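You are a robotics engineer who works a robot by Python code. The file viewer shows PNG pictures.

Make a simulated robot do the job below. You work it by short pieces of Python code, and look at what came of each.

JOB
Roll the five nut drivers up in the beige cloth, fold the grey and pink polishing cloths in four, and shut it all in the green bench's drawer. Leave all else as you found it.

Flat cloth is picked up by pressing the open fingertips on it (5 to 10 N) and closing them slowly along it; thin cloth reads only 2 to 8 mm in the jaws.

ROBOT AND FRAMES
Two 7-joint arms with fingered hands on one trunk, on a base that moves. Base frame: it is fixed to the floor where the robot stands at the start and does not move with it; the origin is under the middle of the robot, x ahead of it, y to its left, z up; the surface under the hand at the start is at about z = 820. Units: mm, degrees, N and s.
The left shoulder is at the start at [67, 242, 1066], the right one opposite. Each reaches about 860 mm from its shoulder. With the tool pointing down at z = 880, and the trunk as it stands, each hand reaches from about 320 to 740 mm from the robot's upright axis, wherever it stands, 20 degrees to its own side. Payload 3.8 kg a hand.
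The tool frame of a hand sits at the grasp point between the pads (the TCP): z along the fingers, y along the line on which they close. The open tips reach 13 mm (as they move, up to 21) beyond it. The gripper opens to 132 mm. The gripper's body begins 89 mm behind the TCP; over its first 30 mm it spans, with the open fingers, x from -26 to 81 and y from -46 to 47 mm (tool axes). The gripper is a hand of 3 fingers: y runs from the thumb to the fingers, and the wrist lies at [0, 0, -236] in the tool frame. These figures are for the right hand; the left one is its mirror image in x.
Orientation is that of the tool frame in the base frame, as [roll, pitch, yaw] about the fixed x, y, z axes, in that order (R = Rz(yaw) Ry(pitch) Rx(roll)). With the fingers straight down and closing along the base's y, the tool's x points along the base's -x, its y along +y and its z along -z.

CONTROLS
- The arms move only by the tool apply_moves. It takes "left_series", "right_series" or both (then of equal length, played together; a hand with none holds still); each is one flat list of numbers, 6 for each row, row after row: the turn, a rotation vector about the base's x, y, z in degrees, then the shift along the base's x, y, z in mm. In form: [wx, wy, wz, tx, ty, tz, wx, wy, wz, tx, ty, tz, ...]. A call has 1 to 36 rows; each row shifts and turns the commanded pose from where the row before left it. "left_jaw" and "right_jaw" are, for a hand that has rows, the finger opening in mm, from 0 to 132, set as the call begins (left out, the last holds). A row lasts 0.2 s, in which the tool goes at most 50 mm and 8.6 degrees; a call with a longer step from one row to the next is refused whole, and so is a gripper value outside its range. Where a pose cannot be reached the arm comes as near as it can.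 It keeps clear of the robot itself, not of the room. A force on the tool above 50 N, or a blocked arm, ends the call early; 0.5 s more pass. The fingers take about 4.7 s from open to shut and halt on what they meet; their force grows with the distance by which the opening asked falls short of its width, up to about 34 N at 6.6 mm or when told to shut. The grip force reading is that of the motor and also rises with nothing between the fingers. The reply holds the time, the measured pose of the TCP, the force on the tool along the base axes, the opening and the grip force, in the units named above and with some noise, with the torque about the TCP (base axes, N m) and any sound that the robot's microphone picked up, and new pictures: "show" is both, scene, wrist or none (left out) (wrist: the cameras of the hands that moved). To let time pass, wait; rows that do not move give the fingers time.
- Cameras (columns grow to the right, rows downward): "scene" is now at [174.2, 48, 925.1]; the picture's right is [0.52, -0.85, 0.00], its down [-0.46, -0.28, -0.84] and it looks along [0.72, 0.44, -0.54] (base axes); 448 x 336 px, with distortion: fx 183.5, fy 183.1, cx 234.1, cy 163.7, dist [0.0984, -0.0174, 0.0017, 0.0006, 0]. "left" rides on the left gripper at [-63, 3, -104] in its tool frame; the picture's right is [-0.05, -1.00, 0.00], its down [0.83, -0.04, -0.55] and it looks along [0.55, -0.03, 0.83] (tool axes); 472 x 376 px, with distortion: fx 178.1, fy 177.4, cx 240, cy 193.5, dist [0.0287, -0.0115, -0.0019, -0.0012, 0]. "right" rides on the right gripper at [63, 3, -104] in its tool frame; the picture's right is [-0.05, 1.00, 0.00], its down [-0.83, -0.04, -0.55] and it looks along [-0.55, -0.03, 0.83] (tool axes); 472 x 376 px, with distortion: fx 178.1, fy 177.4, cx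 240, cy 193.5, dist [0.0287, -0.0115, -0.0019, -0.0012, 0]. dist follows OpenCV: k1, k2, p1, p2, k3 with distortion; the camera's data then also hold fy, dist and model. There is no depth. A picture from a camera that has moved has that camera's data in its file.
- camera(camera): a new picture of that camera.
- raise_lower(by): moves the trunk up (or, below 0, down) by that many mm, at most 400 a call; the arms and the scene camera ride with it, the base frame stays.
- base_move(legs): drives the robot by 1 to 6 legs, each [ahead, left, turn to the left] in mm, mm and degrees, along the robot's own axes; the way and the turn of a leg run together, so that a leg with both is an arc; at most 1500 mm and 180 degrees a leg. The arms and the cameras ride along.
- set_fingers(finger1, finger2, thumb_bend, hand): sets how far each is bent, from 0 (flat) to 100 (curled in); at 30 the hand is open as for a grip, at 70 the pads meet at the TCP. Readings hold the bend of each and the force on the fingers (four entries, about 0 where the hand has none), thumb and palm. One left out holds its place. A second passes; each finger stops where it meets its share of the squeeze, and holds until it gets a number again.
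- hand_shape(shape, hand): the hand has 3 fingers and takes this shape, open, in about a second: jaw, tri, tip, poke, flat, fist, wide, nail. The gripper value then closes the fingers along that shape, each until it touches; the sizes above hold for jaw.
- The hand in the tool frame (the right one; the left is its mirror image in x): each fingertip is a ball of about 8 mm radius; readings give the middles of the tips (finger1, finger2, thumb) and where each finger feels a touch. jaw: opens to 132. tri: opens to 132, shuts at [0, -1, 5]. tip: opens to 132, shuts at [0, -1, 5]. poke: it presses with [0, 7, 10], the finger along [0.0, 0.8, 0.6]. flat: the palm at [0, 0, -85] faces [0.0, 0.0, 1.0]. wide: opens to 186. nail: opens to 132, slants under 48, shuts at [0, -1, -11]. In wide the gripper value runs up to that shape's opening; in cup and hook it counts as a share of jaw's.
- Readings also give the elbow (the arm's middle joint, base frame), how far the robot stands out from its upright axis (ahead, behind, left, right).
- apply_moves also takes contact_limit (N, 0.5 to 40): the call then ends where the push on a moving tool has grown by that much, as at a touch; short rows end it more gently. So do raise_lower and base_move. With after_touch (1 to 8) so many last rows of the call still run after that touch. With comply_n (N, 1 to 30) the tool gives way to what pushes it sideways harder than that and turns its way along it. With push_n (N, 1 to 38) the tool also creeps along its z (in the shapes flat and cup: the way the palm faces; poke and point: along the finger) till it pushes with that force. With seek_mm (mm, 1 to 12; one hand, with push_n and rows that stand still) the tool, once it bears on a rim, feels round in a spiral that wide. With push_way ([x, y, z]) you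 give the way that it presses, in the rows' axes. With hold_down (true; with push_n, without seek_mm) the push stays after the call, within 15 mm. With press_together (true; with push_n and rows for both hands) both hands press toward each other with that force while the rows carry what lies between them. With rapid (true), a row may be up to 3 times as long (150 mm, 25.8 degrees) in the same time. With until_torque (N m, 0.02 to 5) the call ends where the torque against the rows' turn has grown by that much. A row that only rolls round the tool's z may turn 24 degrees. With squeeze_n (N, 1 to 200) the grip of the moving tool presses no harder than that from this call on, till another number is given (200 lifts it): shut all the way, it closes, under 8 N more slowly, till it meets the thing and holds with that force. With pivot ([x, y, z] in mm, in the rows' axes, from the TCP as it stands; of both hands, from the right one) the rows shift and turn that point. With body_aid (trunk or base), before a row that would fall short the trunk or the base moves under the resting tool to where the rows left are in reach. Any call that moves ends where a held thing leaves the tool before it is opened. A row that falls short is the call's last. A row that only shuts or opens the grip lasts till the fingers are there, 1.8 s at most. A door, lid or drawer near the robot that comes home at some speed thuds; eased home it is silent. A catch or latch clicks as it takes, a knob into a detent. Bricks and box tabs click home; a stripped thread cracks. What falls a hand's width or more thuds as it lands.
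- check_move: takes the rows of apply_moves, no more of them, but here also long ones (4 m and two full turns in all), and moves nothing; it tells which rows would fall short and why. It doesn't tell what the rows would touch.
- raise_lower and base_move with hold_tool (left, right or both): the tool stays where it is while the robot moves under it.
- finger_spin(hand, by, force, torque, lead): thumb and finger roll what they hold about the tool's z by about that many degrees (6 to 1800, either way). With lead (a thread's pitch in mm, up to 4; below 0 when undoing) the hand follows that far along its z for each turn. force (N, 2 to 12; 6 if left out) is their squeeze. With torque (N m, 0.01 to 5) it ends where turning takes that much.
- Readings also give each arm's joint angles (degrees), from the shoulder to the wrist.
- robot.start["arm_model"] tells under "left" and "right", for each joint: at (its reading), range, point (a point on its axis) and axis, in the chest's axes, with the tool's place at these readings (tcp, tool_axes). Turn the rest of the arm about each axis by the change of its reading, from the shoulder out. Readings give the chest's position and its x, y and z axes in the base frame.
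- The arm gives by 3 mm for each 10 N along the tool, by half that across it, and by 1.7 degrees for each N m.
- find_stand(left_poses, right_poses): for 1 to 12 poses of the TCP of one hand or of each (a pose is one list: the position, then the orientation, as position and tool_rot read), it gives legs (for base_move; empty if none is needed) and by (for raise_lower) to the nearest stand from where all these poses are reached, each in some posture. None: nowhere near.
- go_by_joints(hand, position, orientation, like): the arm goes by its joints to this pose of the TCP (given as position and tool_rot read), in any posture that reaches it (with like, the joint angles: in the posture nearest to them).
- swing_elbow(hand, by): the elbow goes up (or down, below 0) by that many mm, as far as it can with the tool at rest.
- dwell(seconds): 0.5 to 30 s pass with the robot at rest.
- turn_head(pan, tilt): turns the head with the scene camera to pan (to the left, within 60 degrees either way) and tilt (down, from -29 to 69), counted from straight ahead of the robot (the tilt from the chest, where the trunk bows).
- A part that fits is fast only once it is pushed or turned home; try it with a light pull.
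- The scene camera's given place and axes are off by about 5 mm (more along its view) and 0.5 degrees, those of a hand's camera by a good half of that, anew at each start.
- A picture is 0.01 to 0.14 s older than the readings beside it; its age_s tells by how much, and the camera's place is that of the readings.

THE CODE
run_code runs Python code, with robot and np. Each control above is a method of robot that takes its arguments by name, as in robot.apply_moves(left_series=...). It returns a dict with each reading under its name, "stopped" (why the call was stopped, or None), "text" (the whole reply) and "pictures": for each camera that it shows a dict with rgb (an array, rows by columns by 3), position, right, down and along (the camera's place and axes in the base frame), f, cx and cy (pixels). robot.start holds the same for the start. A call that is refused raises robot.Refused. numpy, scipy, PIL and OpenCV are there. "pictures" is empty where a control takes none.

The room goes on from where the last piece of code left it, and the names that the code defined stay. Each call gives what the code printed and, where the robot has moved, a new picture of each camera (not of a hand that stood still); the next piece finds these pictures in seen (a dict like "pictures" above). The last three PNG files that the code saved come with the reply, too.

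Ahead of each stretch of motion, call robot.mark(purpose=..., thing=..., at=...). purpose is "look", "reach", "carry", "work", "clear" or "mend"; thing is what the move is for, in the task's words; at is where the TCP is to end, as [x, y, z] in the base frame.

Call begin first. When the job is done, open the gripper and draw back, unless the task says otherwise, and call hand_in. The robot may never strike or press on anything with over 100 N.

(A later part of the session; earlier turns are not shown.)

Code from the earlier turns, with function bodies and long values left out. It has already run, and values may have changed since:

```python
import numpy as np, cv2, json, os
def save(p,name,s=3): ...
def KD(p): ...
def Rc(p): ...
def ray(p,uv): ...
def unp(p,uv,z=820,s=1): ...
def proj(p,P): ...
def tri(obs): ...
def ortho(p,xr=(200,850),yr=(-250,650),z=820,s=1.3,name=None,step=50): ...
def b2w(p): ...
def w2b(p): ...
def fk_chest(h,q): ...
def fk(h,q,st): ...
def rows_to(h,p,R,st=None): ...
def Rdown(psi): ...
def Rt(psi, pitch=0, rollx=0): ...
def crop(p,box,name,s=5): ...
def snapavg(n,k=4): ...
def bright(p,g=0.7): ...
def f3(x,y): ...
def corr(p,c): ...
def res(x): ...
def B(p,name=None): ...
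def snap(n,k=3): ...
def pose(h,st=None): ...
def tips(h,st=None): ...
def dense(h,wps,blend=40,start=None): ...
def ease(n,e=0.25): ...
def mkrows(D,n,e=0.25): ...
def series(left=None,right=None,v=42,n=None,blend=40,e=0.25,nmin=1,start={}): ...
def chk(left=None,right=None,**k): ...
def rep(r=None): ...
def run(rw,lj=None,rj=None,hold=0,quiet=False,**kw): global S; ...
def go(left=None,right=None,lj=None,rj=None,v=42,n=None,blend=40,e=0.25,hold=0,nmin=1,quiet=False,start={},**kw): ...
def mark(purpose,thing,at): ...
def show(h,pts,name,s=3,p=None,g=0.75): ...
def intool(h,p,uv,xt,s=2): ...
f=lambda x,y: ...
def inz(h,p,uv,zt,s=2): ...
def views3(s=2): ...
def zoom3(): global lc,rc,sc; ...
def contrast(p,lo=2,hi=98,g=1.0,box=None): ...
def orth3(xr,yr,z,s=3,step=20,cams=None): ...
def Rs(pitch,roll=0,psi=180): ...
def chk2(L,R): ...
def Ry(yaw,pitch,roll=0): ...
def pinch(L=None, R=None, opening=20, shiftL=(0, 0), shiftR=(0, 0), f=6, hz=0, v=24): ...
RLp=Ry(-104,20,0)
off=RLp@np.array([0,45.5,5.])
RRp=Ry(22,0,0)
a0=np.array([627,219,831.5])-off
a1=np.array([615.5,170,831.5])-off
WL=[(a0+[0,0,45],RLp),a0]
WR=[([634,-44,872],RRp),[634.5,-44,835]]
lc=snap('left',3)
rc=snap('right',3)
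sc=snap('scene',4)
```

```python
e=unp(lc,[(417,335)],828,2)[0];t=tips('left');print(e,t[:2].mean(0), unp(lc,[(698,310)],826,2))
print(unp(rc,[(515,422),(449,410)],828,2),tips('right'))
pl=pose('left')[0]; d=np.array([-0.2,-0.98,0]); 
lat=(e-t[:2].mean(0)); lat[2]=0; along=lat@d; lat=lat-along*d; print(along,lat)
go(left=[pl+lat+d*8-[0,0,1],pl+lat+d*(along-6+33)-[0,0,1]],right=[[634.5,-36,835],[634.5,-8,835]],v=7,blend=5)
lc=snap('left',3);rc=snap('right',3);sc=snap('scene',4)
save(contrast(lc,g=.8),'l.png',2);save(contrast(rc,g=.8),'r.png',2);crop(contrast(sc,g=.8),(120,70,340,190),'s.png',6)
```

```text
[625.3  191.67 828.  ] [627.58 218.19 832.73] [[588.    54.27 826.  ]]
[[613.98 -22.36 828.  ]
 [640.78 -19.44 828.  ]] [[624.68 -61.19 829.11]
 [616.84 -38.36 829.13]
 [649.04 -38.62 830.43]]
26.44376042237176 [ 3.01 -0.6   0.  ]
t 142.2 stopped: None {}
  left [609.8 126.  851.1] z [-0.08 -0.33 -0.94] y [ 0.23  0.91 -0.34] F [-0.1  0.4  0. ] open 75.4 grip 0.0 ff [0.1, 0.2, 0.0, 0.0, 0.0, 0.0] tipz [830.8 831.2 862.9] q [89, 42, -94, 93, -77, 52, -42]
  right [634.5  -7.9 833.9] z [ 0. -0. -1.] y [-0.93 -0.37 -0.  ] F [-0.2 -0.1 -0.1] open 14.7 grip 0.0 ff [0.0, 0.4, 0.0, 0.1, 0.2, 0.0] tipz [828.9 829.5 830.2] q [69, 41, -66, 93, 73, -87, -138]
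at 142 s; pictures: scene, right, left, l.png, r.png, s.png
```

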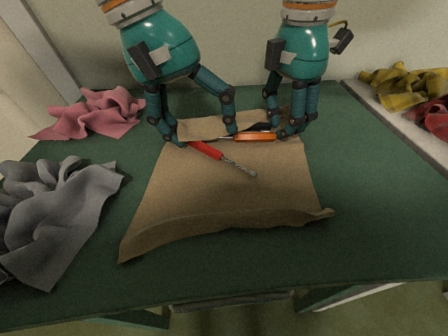

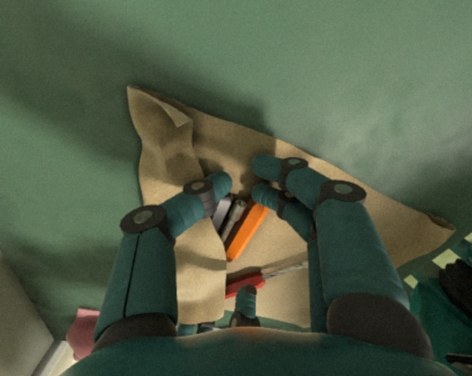

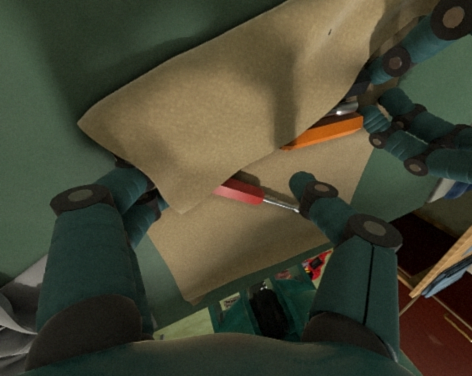

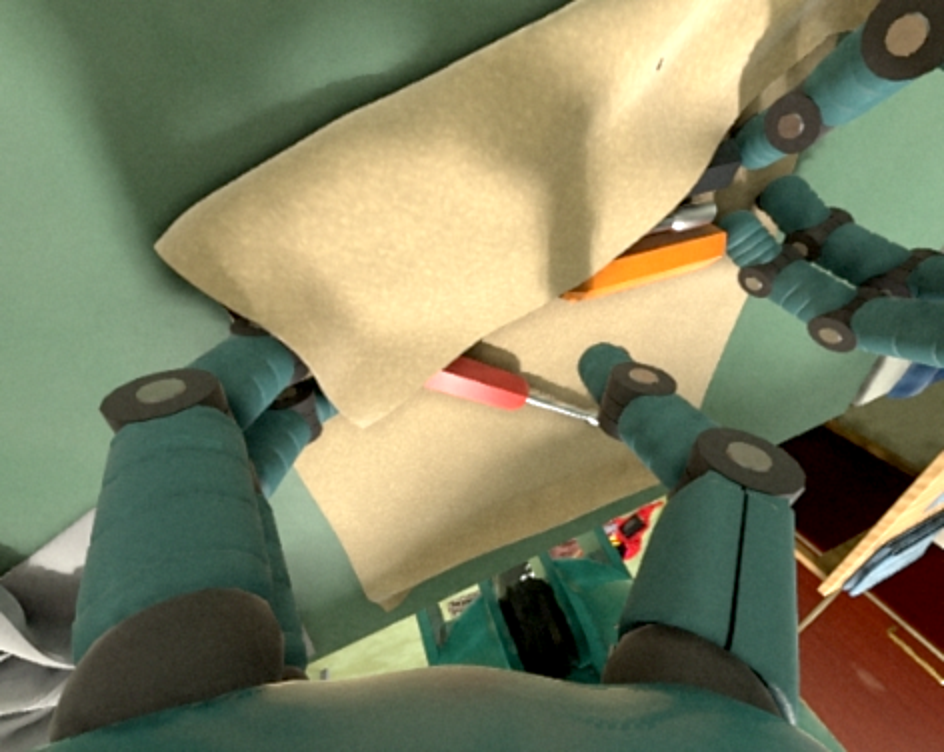

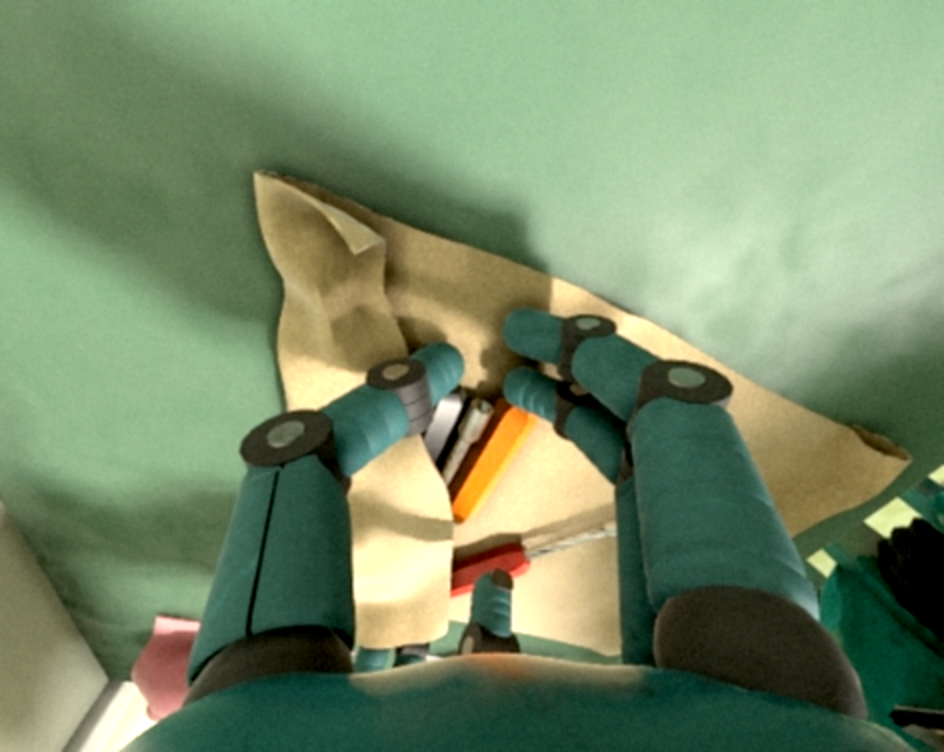

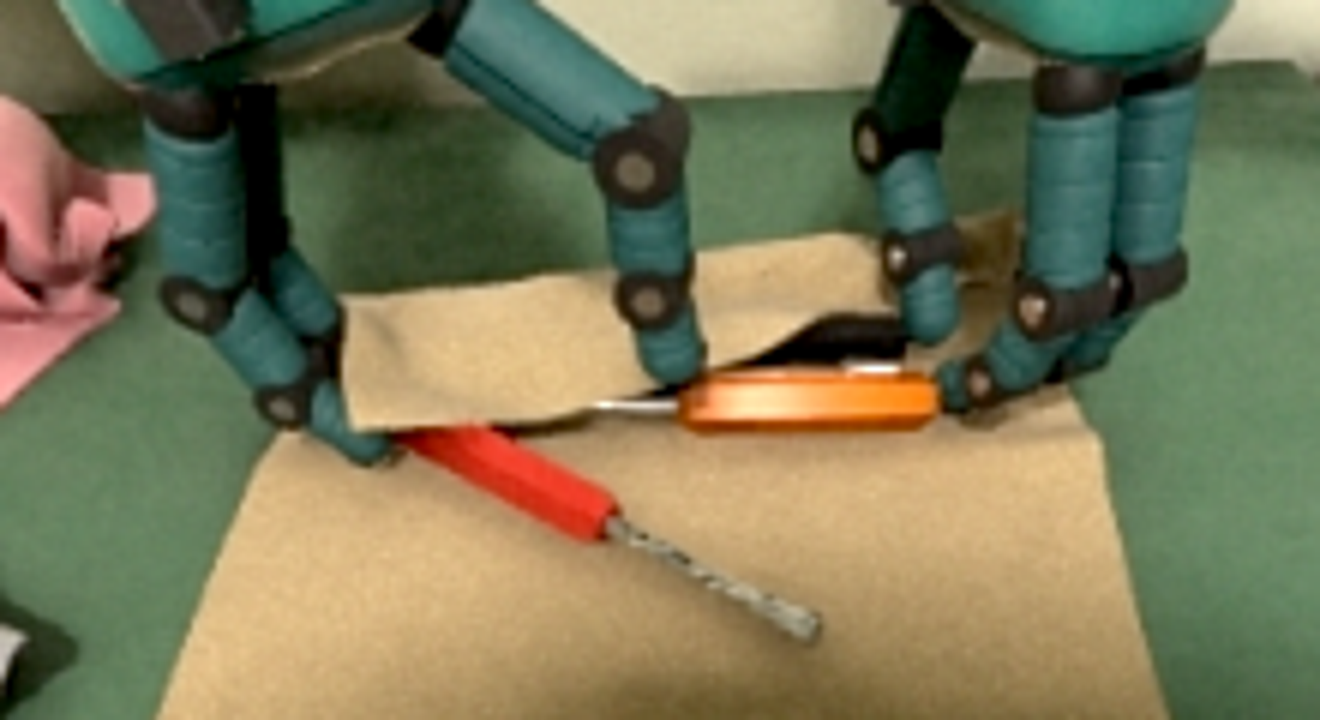

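```python
mark("mend","flap of the beige cloth",[622,165,850])
pl,Rl=pose('left');pr,Rr=pose('right')
p1=pl+[5,0,13]
go(left=[p1],right=[[630,-20,838],[612,-22,872]],v=14,quiet=True)
go(left=[p1+Rl[:,1]*36],lj=0,n=13,e=0,hold=1,squeeze_n=20)
lc=snap('left',3);rc=snap('right',3);sc=snap('scene',4)
save(contrast(lc,g=.8),'l.png',2);save(contrast(rc,g=.8),'r.png',2);crop(contrast(sc,g=.8),(120,70,340,190),'s.png',6)
```

```text
t 147.0 stopped: None {}
  left [622.9 158.6 852. ] z [-0.08 -0.33 -0.94] y [ 0.23  0.91 -0.34] F [0.1 0.4 0.4] open 0.0 grip 6.8 ff [0.0, 0.1, 0.0, 0.0, 0.0, 0.0] tipz [842.9 843.4 848.6] q [88, 46, -93, 92, -75, 54, -48]
  right [611.7 -22.1 872.5] z [ 0. -0. -1.] y [-0.93 -0.37 -0.  ] F [-0.1  0.  -0.4] open 14.7 grip 0.2 ff [0.0, 0.0, 0.0, 0.0, 0.0, 0.0] tipz [867.5 868.2 868.8] q [70, 46, -64, 102, 76, -90, -134]
at 147 s; pictures: scene, right, left, l.png, r.png, s.png
```

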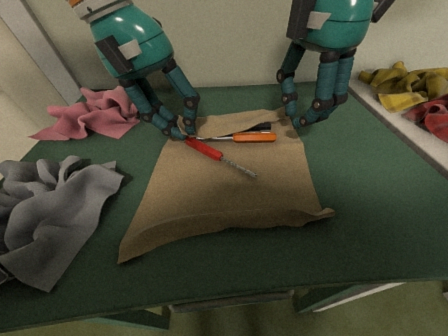

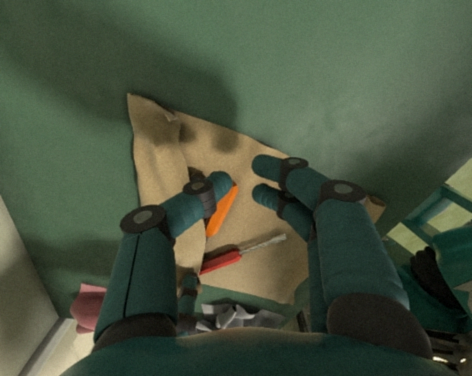

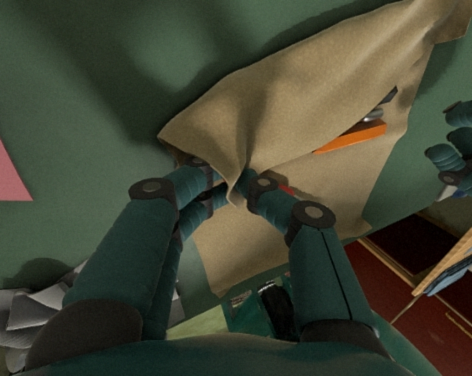

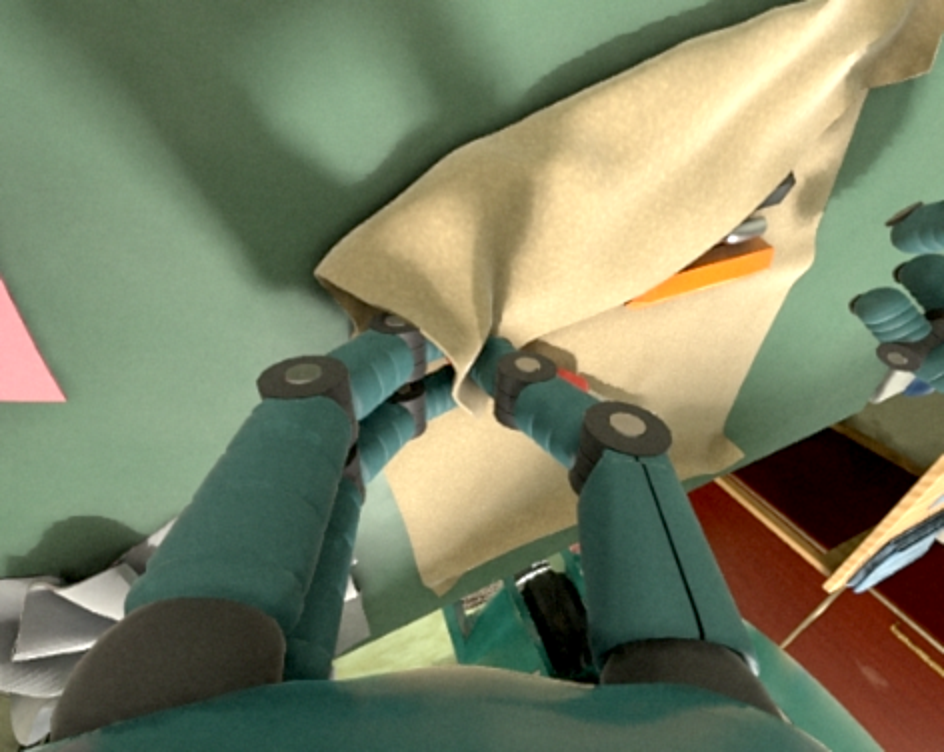

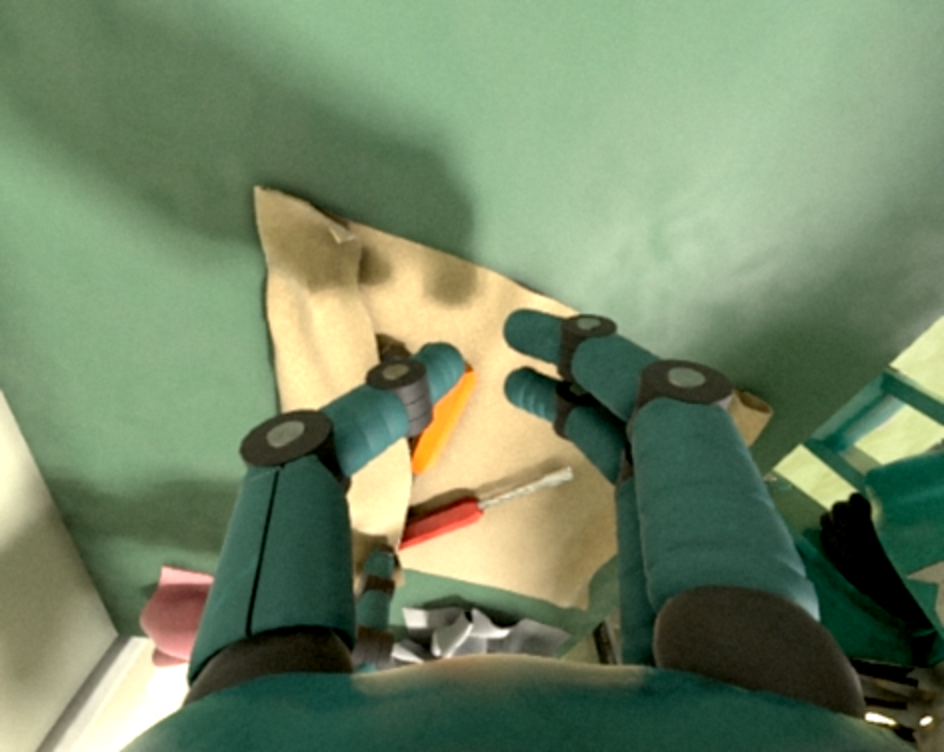

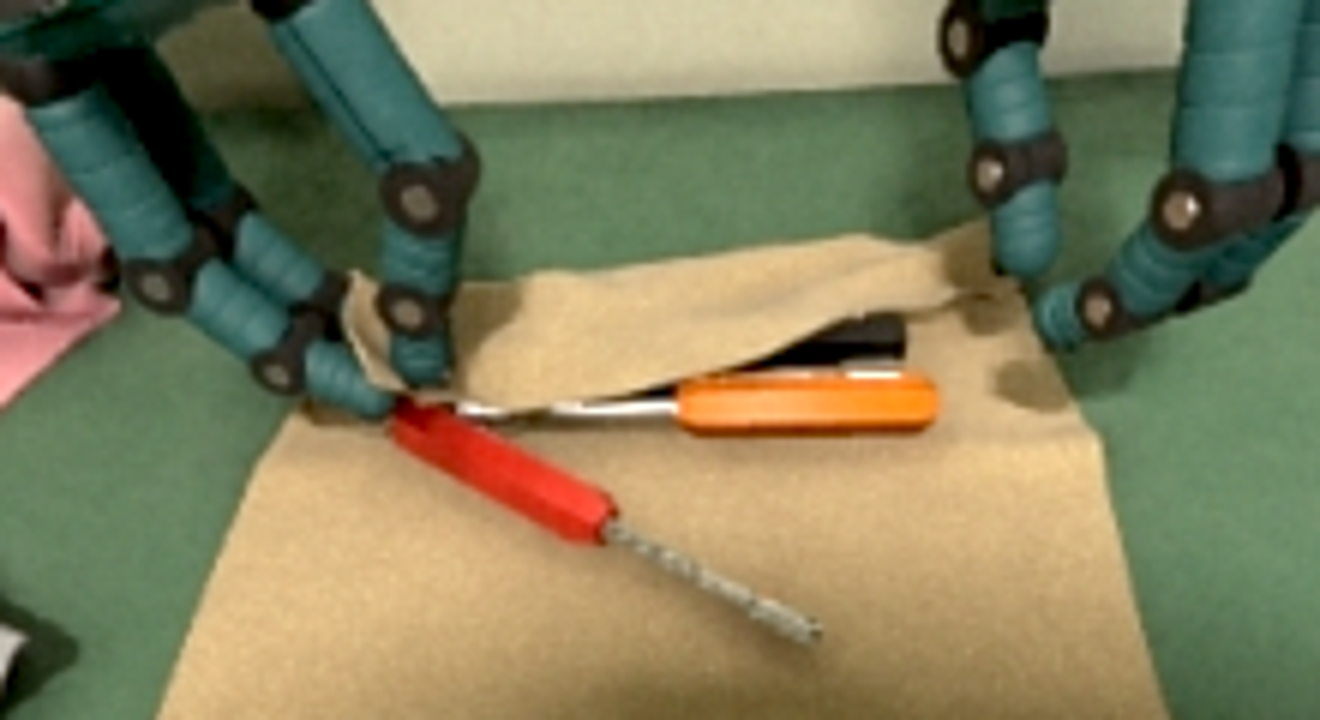

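```python
f6=lambda x,y:(120+(x+.5)/6-.5,70+(y+.5)/6-.5)
ps=unp(sc,[f6(398,422),f6(607,520),f6(818,630)],827);print(ps)
pr_=unp(rc,[(402,537),(480,506),(570,472)],827,2);print(pr_)
pp=(ps+pr_)/2; ax=pp[0]-pp[2];ax/=np.linalg.norm(ax); yaw=np.degrees(np.arctan2(ax[1],ax[0]))-90; g=pp[1]+ax*21; print(yaw,g)
mark("mend","flap of the beige cloth and red nut driver",[g[0],g[1],865])
RRg=Ry(yaw,0,0)
WL=[[650,168,876],([700,178,874],Ry(-100,10)),([738,186,843],Ry(-96,5))];WR=[[590,10,880],([g[0],g[1],872],RRg)]
print(chk(left=WL,right=WR))
go(left=WL,right=WR,rj=30,v=18,blend=25)
lc=snap('left',3);rc=snap('right',3);sc=snap('scene',4)
save(contrast(lc,g=.8),'l.png',2);save(contrast(rc,g=.8),'r.png',2);crop(contrast(sc,g=.8),(120,70,340,190),'s.png',6)
```

```text
[[618.89 162.06 827.  ]
 [573.15 103.42 827.  ]
 [530.39  53.61 827.  ]]
[[612.13 152.19 827.  ]
 [571.07 102.3  827.  ]
 [530.03  54.3  827.  ]]
-39.586222613468564 [585.49 119.04 827.  ]
every row is in reach
t 152.5 stopped: None {}
  left [737.9 185.9 843.9] z [-0.01 -0.09 -1.  ] y [ 0.1   0.99 -0.09] F [ 0.1 -0.1  0.5] open 0.0 grip 20.7 ff [0.1, 0.0, 0.0, 0.0, 0.0, 0.0] tipz [836.  837.4 840.2] q [91, 30, -95, 58, -75, 66, -53]
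  right [585.5 119.1 872.9] z [ 0. -0. -1.] y [-0.77  0.63 -0.  ] F [-0.3  0.3 -0.2] open 30.3 grip 0.0 ff [0.0, 0.1, 0.0, 0.0, 0.0, 0.0] tipz [867.2 867.2 868.4] q [73, 24, -62, 93, 69, -97, -62]
at 153 s; pictures: scene, right, left, l.png, r.png, s.png
```

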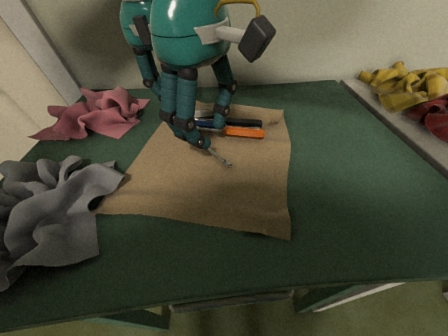

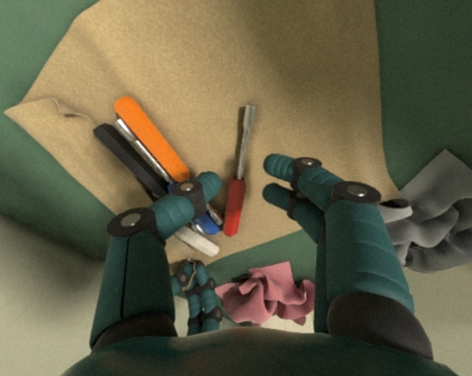

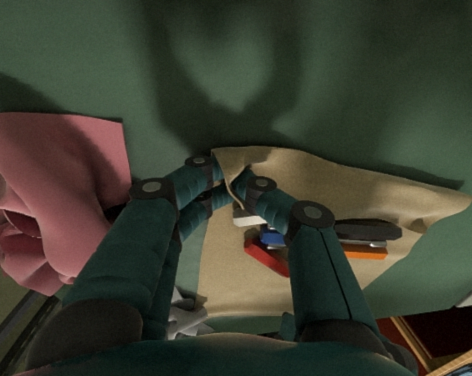

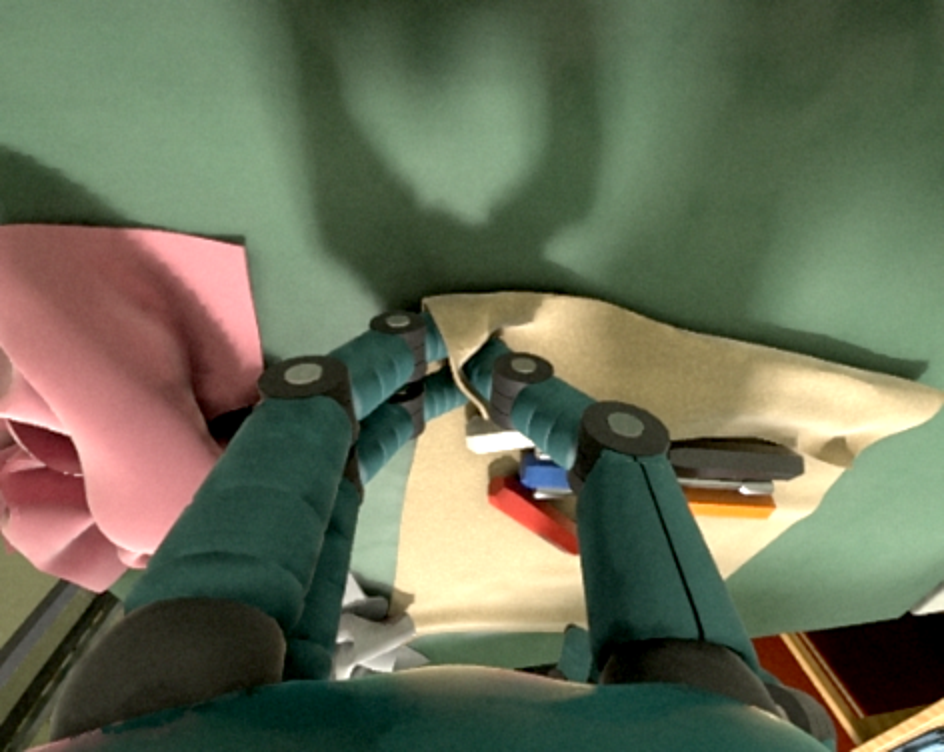

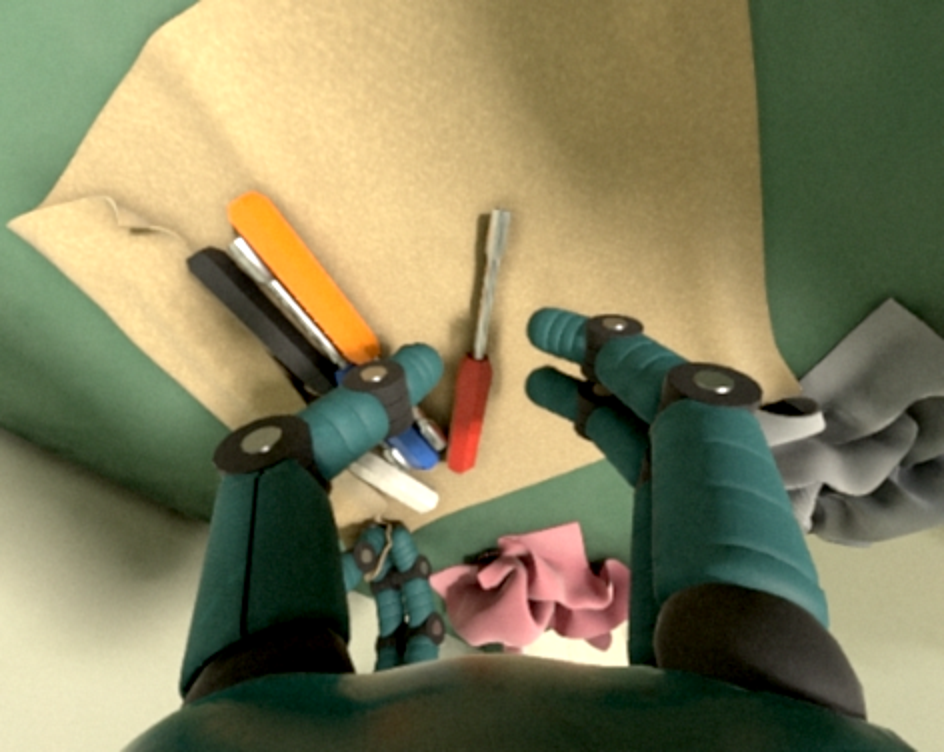

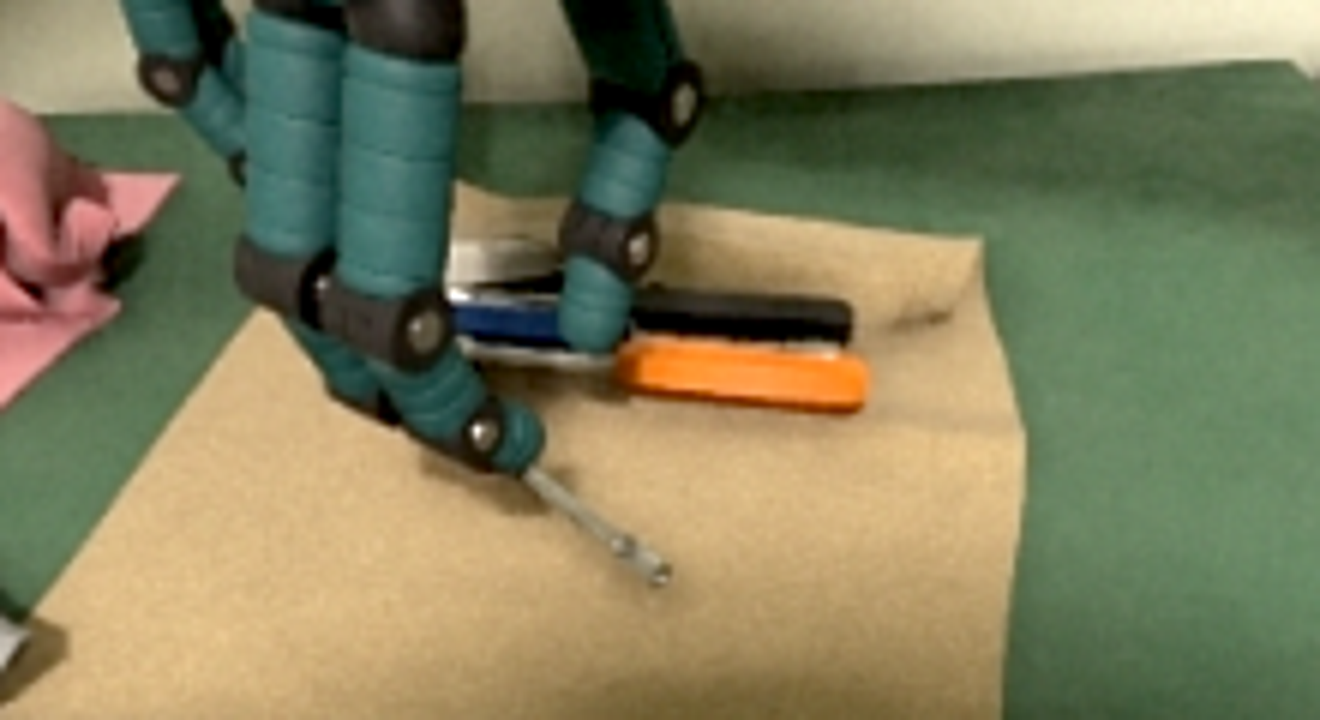

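```python
orth3((410,800),(-70,320),822,s=2.8)
```

```text
at 153 s; pictures: o_l.png, o_r.png, o_s.png
```

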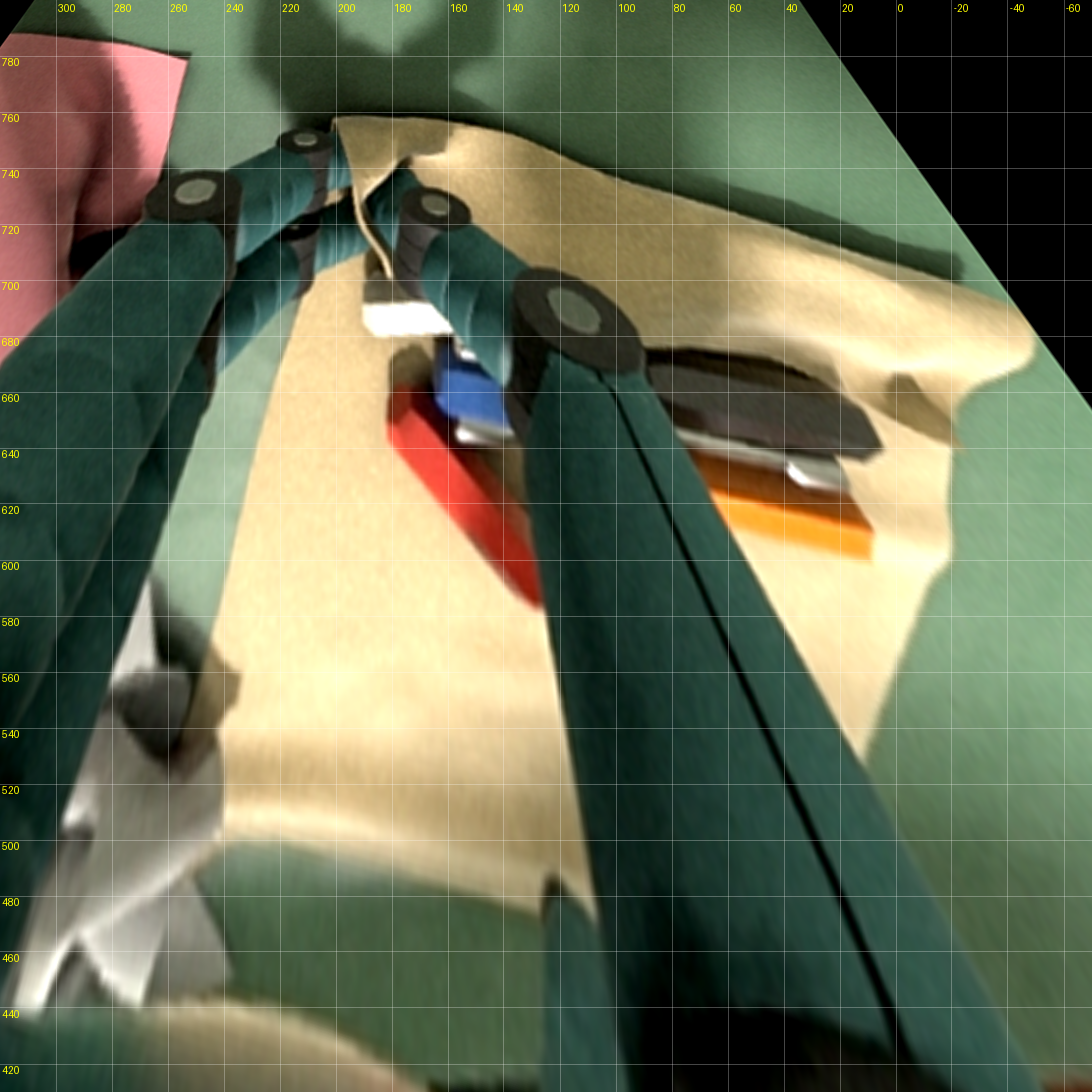

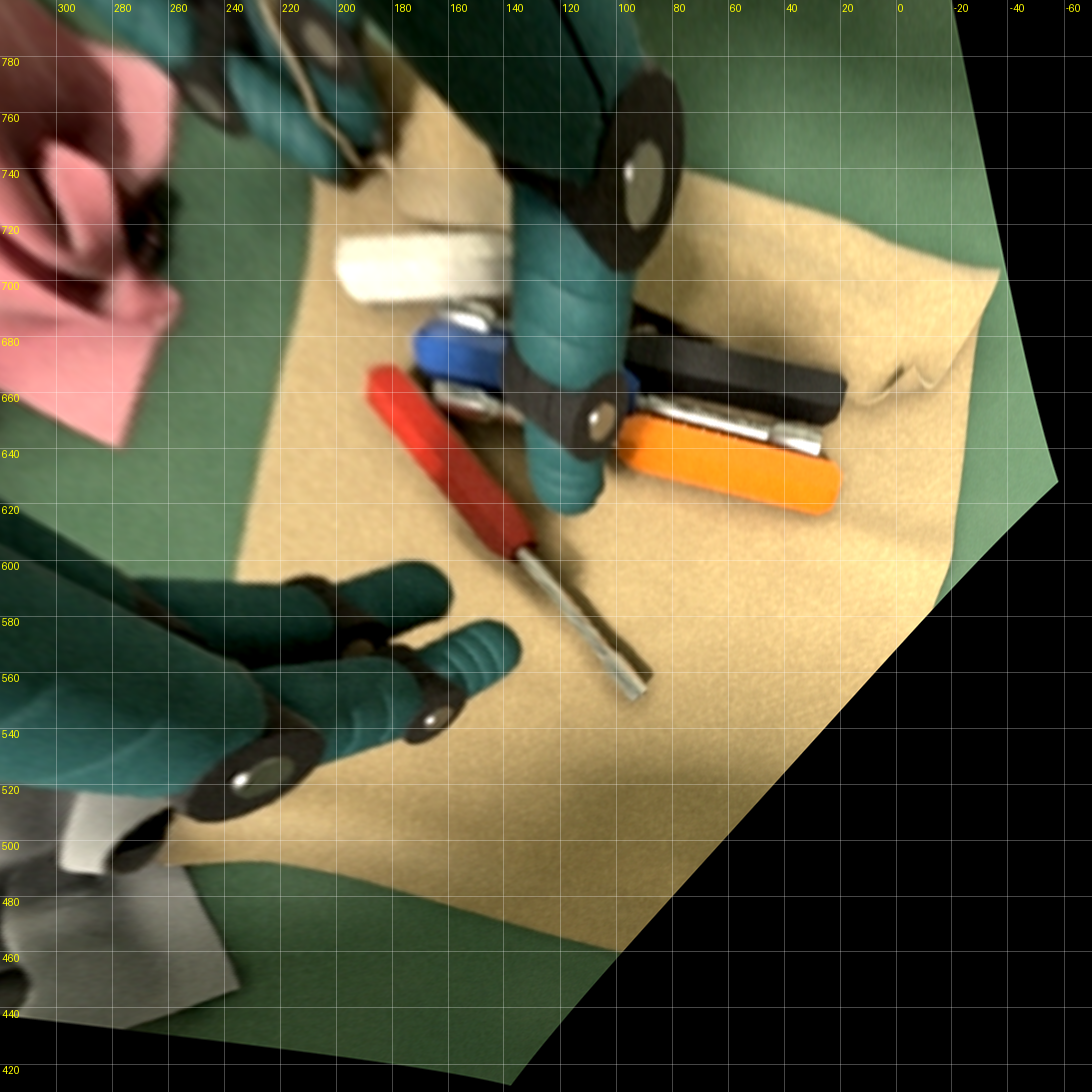

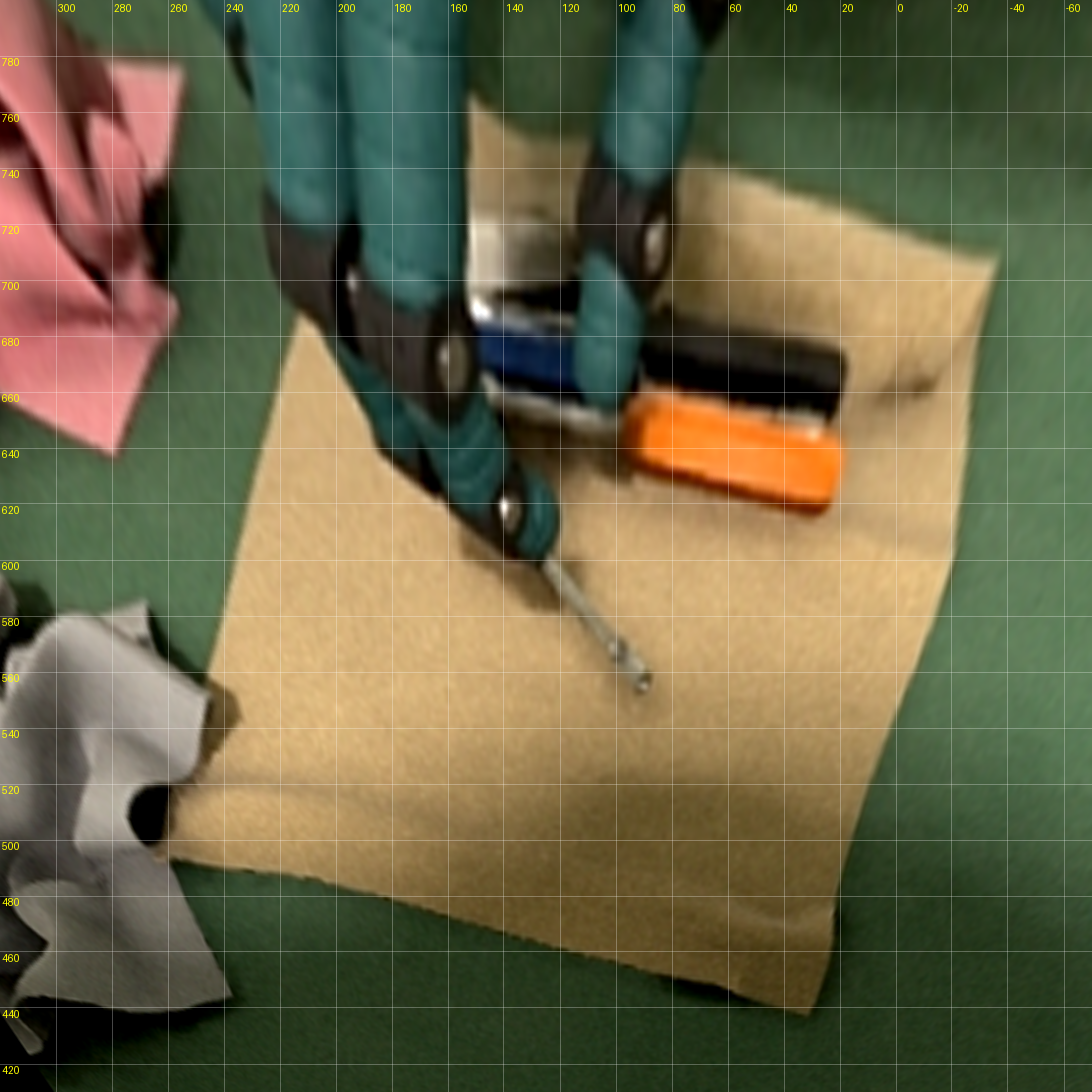

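```python
pr_=unp(rc,[(461,468),(478,358),(501,212)],827,2);ax=pr_[0]-pr_[2];ax/=np.linalg.norm(ax); yaw=np.degrees(np.arctan2(ax[1],ax[0]))-90; g=pr_[1]+ax*15; print(pr_,yaw,g)
RRg=Ry(yaw,0,0)
mark("mend","red nut driver",[g[0],g[1],832])
go(right=[([g[0],g[1],855],RRg),[g[0],g[1],832.5]],rj=26,v=16,blend=15)
run({'right':np.zeros((2,6))},rj=0,squeeze_n=12)
run({'right':np.zeros((3,6))},push_n=5,hold_down=True)
mark("clear","flap of the beige cloth",[720,215,900])
pl,Rl=pose('left')
go(left=[pl+[0,2,2]],lj=16,n=3,e=0,quiet=True)
go(left=[[740,212,848],[738,224,870],([712,205,900],Ry(-50,4))],v=16,blend=15)
lc=snap('left',3);rc=snap('right',3);sc=snap('scene',4)
save(contrast(lc,g=.8),'l.png',3);save(contrast(rc,g=.8),'r.png',2);crop(contrast(sc,g=.8),(120,70,340,190),'s.png',6)
```

```text
[[660.21 181.49 827.  ]
 [601.56 132.41 827.  ]
 [552.12  91.36 827.  ]] -50.17662802051917 [613.08 142.01 827.  ]
t 154.1 stopped: None {}
  left [737.7 185.6 844. ] z [-0.01 -0.09 -1.  ] y [ 0.1   0.99 -0.09] F [-0.2 -0.2  0.4] open 0.0 grip 19.2 ff [0.0, 0.0, 0.1, 0.1, 0.1, 0.1] tipz [836.1 837.5 840.3] q [91, 30, -95, 58, -75, 66, -53]
  right [612.8 142.3 832.4] z [-0.  0. -1.] y [-0.64  0.77  0.  ] F [-0.8  0.   0.7] open 26.3 grip 0.1 ff [0.0, 0.0, 0.0, 0.0, 0.0, 0.0] tipz [827.7 827.6 828.8] q [72, 17, -64, 80, 66, -93, -58]
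t 155.5 stopped: None {}
  left [737.6 185.6 843.6] z [-0.01 -0.09 -1.  ] y [ 0.1   0.99 -0.09] F [-0.2  0.2  0.3] open 0.0 grip 20.2 ff [0.1, 0.0, 0.1, 0.0, 0.1, 0.0] tipz [835.7 837.1 839.9] q [91, 30, -95, 58, -75, 66, -53]
  right [613.  142.  832.5] z [-0.  0. -1.] y [-0.64  0.77  0.  ] F [ 0.4 -0.5  2.4] open 11.4 grip 11.9 ff [6.2, 5.8, 0.0, 0.1, 11.9, 0.0] tipz [826.7 827.4 828.7] q [72, 17, -64, 80, 66, -93, -58]
t 156.3 stopped: None {}
  left [737.6 185.7 843.7] z [-0.01 -0.09 -1.  ] y [ 0.1   0.99 -0.09] F [-0.2 -0.3  0.4] open 0.0 grip 20.4 ff [0.0, 0.0, 0.0, 0.0, 0.0, 0.0] tipz [835.8 837.2 840. ] q [91, 30, -95, 58, -75, 66, -53]
  right [613.2 141.8 832.4] z [-0.  0. -1.] y [-0.64  0.77  0.  ] F [-0.2 -0.6  5.2] open 11.4 grip 11.5 ff [6.2, 5.9, 0.0, 0.0, 12.1, 0.1] tipz [826.9 827.3 828.6] q [72, 17, -64, 80, 65, -93, -58]
t 162.5 stopped: None {}
  left [712.5 204.8 900.9] z [ 0.04 -0.05 -1.  ] y [-0.64  0.76 -0.07] F [0.5 0.5 0.4] open 17.0 grip 0.0 ff [0.0, 0.0, 0.1, 0.0, 0.0, 0.0] tipz [894.3 895.6 898.4] q [100, 40, -100, 77, -74, 64, 2]
  right [613.1 141.9 832.5] z [-0.  0. -1.] y [-0.64  0.77  0.  ] F [-0.  -0.5  4.5] open 11.4 grip 11.8 ff [6.3, 5.9, 0.0, 0.0, 12.3, 0.0] tipz [827.  827.4 828.7] q [72, 17, -64, 80, 65, -93, -58]
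at 162 s; pictures: scene, right, left, l.png, r.png, s.png
```

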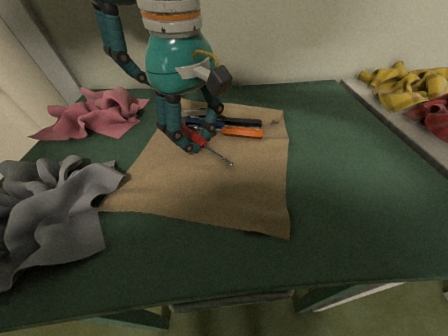

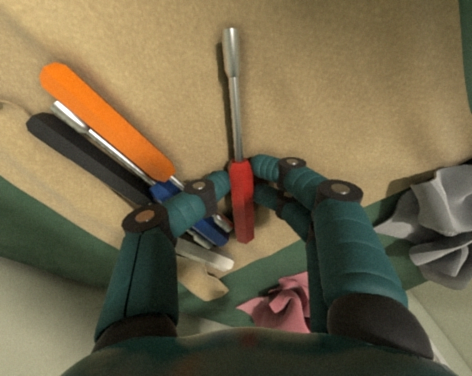

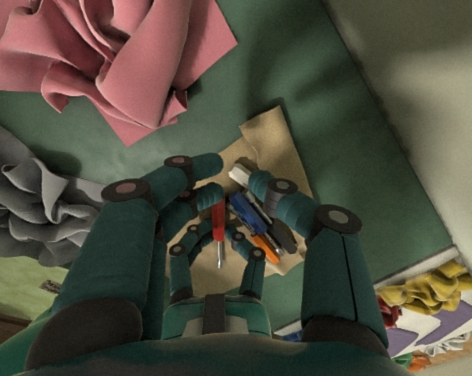

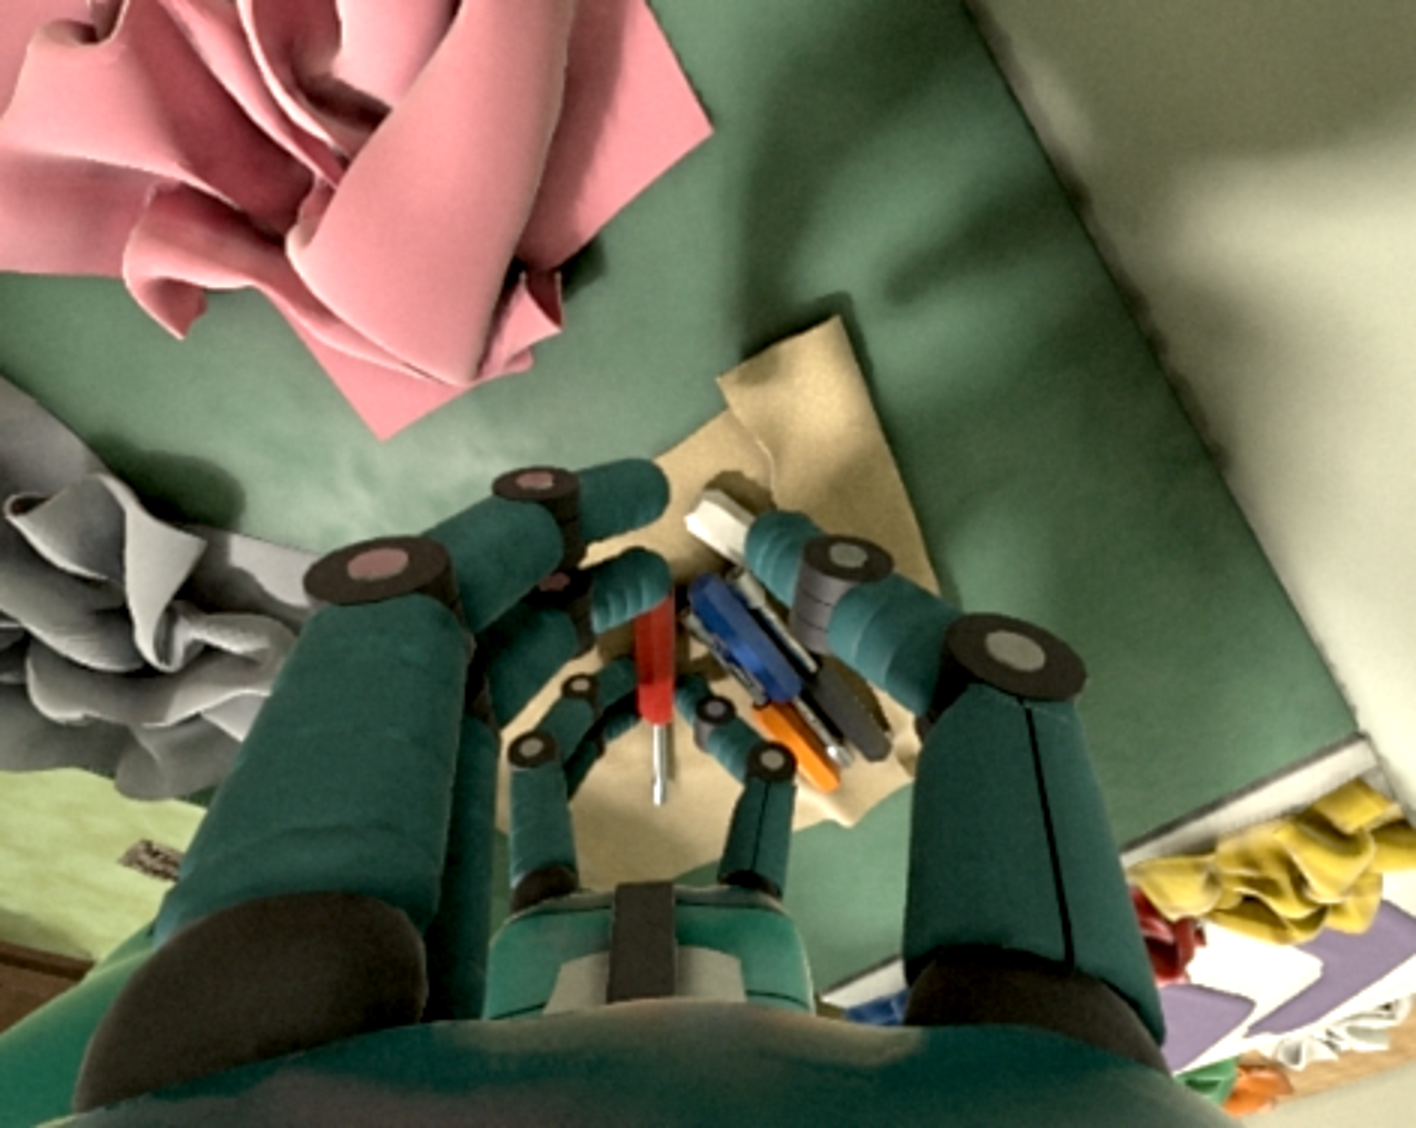

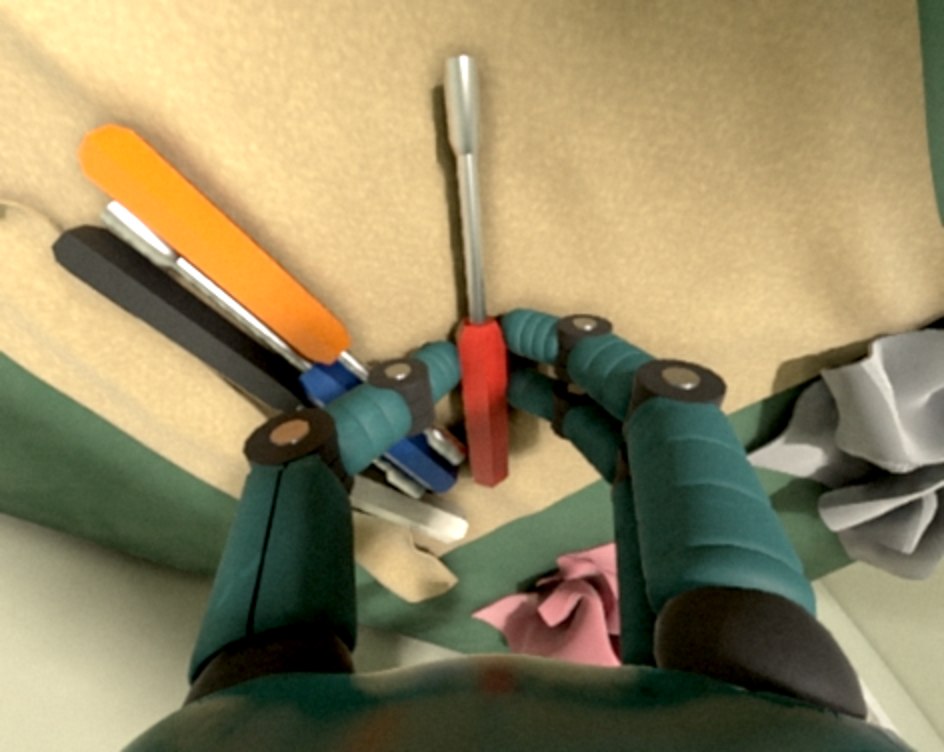

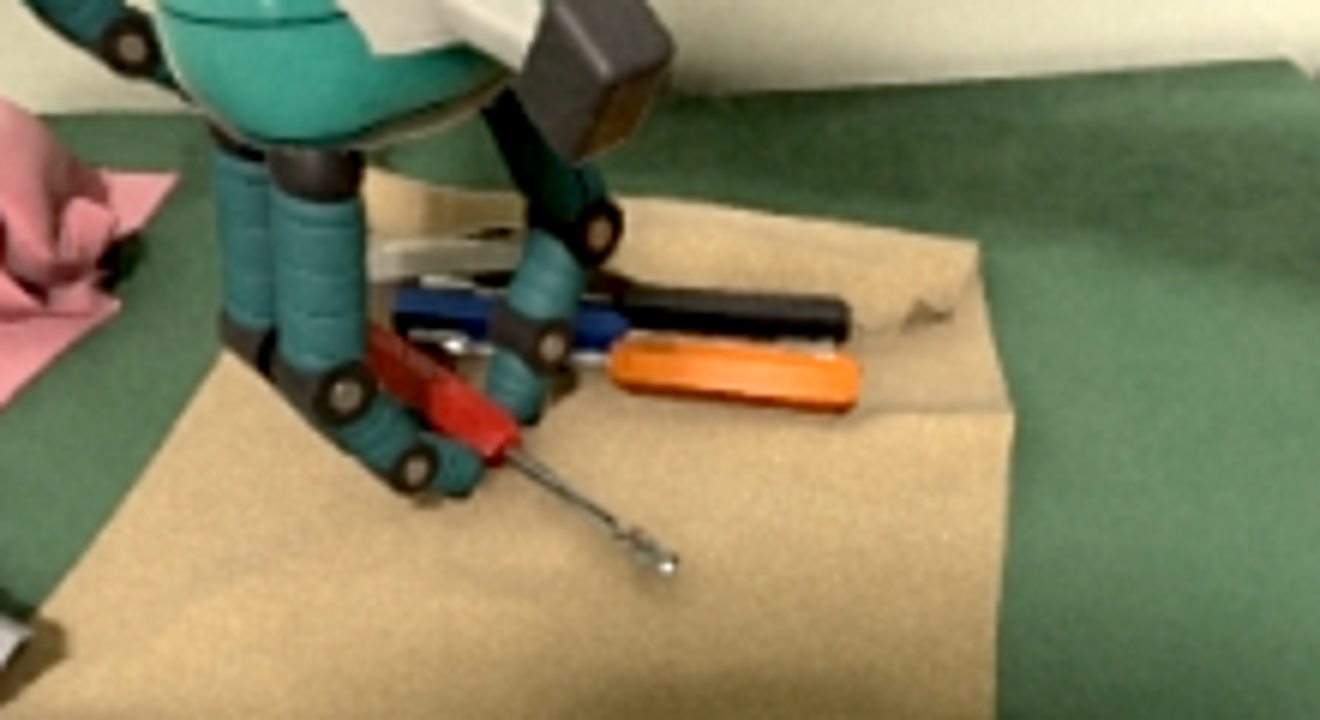

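```python
rep()
views3(2)
lc=snap('left',4);rc=snap('right',4);sc=snap('scene',4)
```

```text
t 162.5 stopped: None {}
  left [712.5 204.8 900.9] z [ 0.04 -0.05 -1.  ] y [-0.64  0.76 -0.07] F [0.5 0.5 0.4] open 17.0 grip 0.0 ff [0.0, 0.0, 0.1, 0.0, 0.0, 0.0] tipz [894.3 895.6 898.4] q [100, 40, -100, 77, -74, 64, 2]
  right [613.1 141.9 832.5] z [-0.  0. -1.] y [-0.64  0.77  0.  ] F [-0.  -0.5  4.5] open 11.4 grip 11.8 ff [6.3, 5.9, 0.0, 0.0, 12.3, 0.0] tipz [827.  827.4 828.7] q [72, 17, -64, 80, 65, -93, -58]
at 162 s; pictures: l.png, r.png, s.png
```

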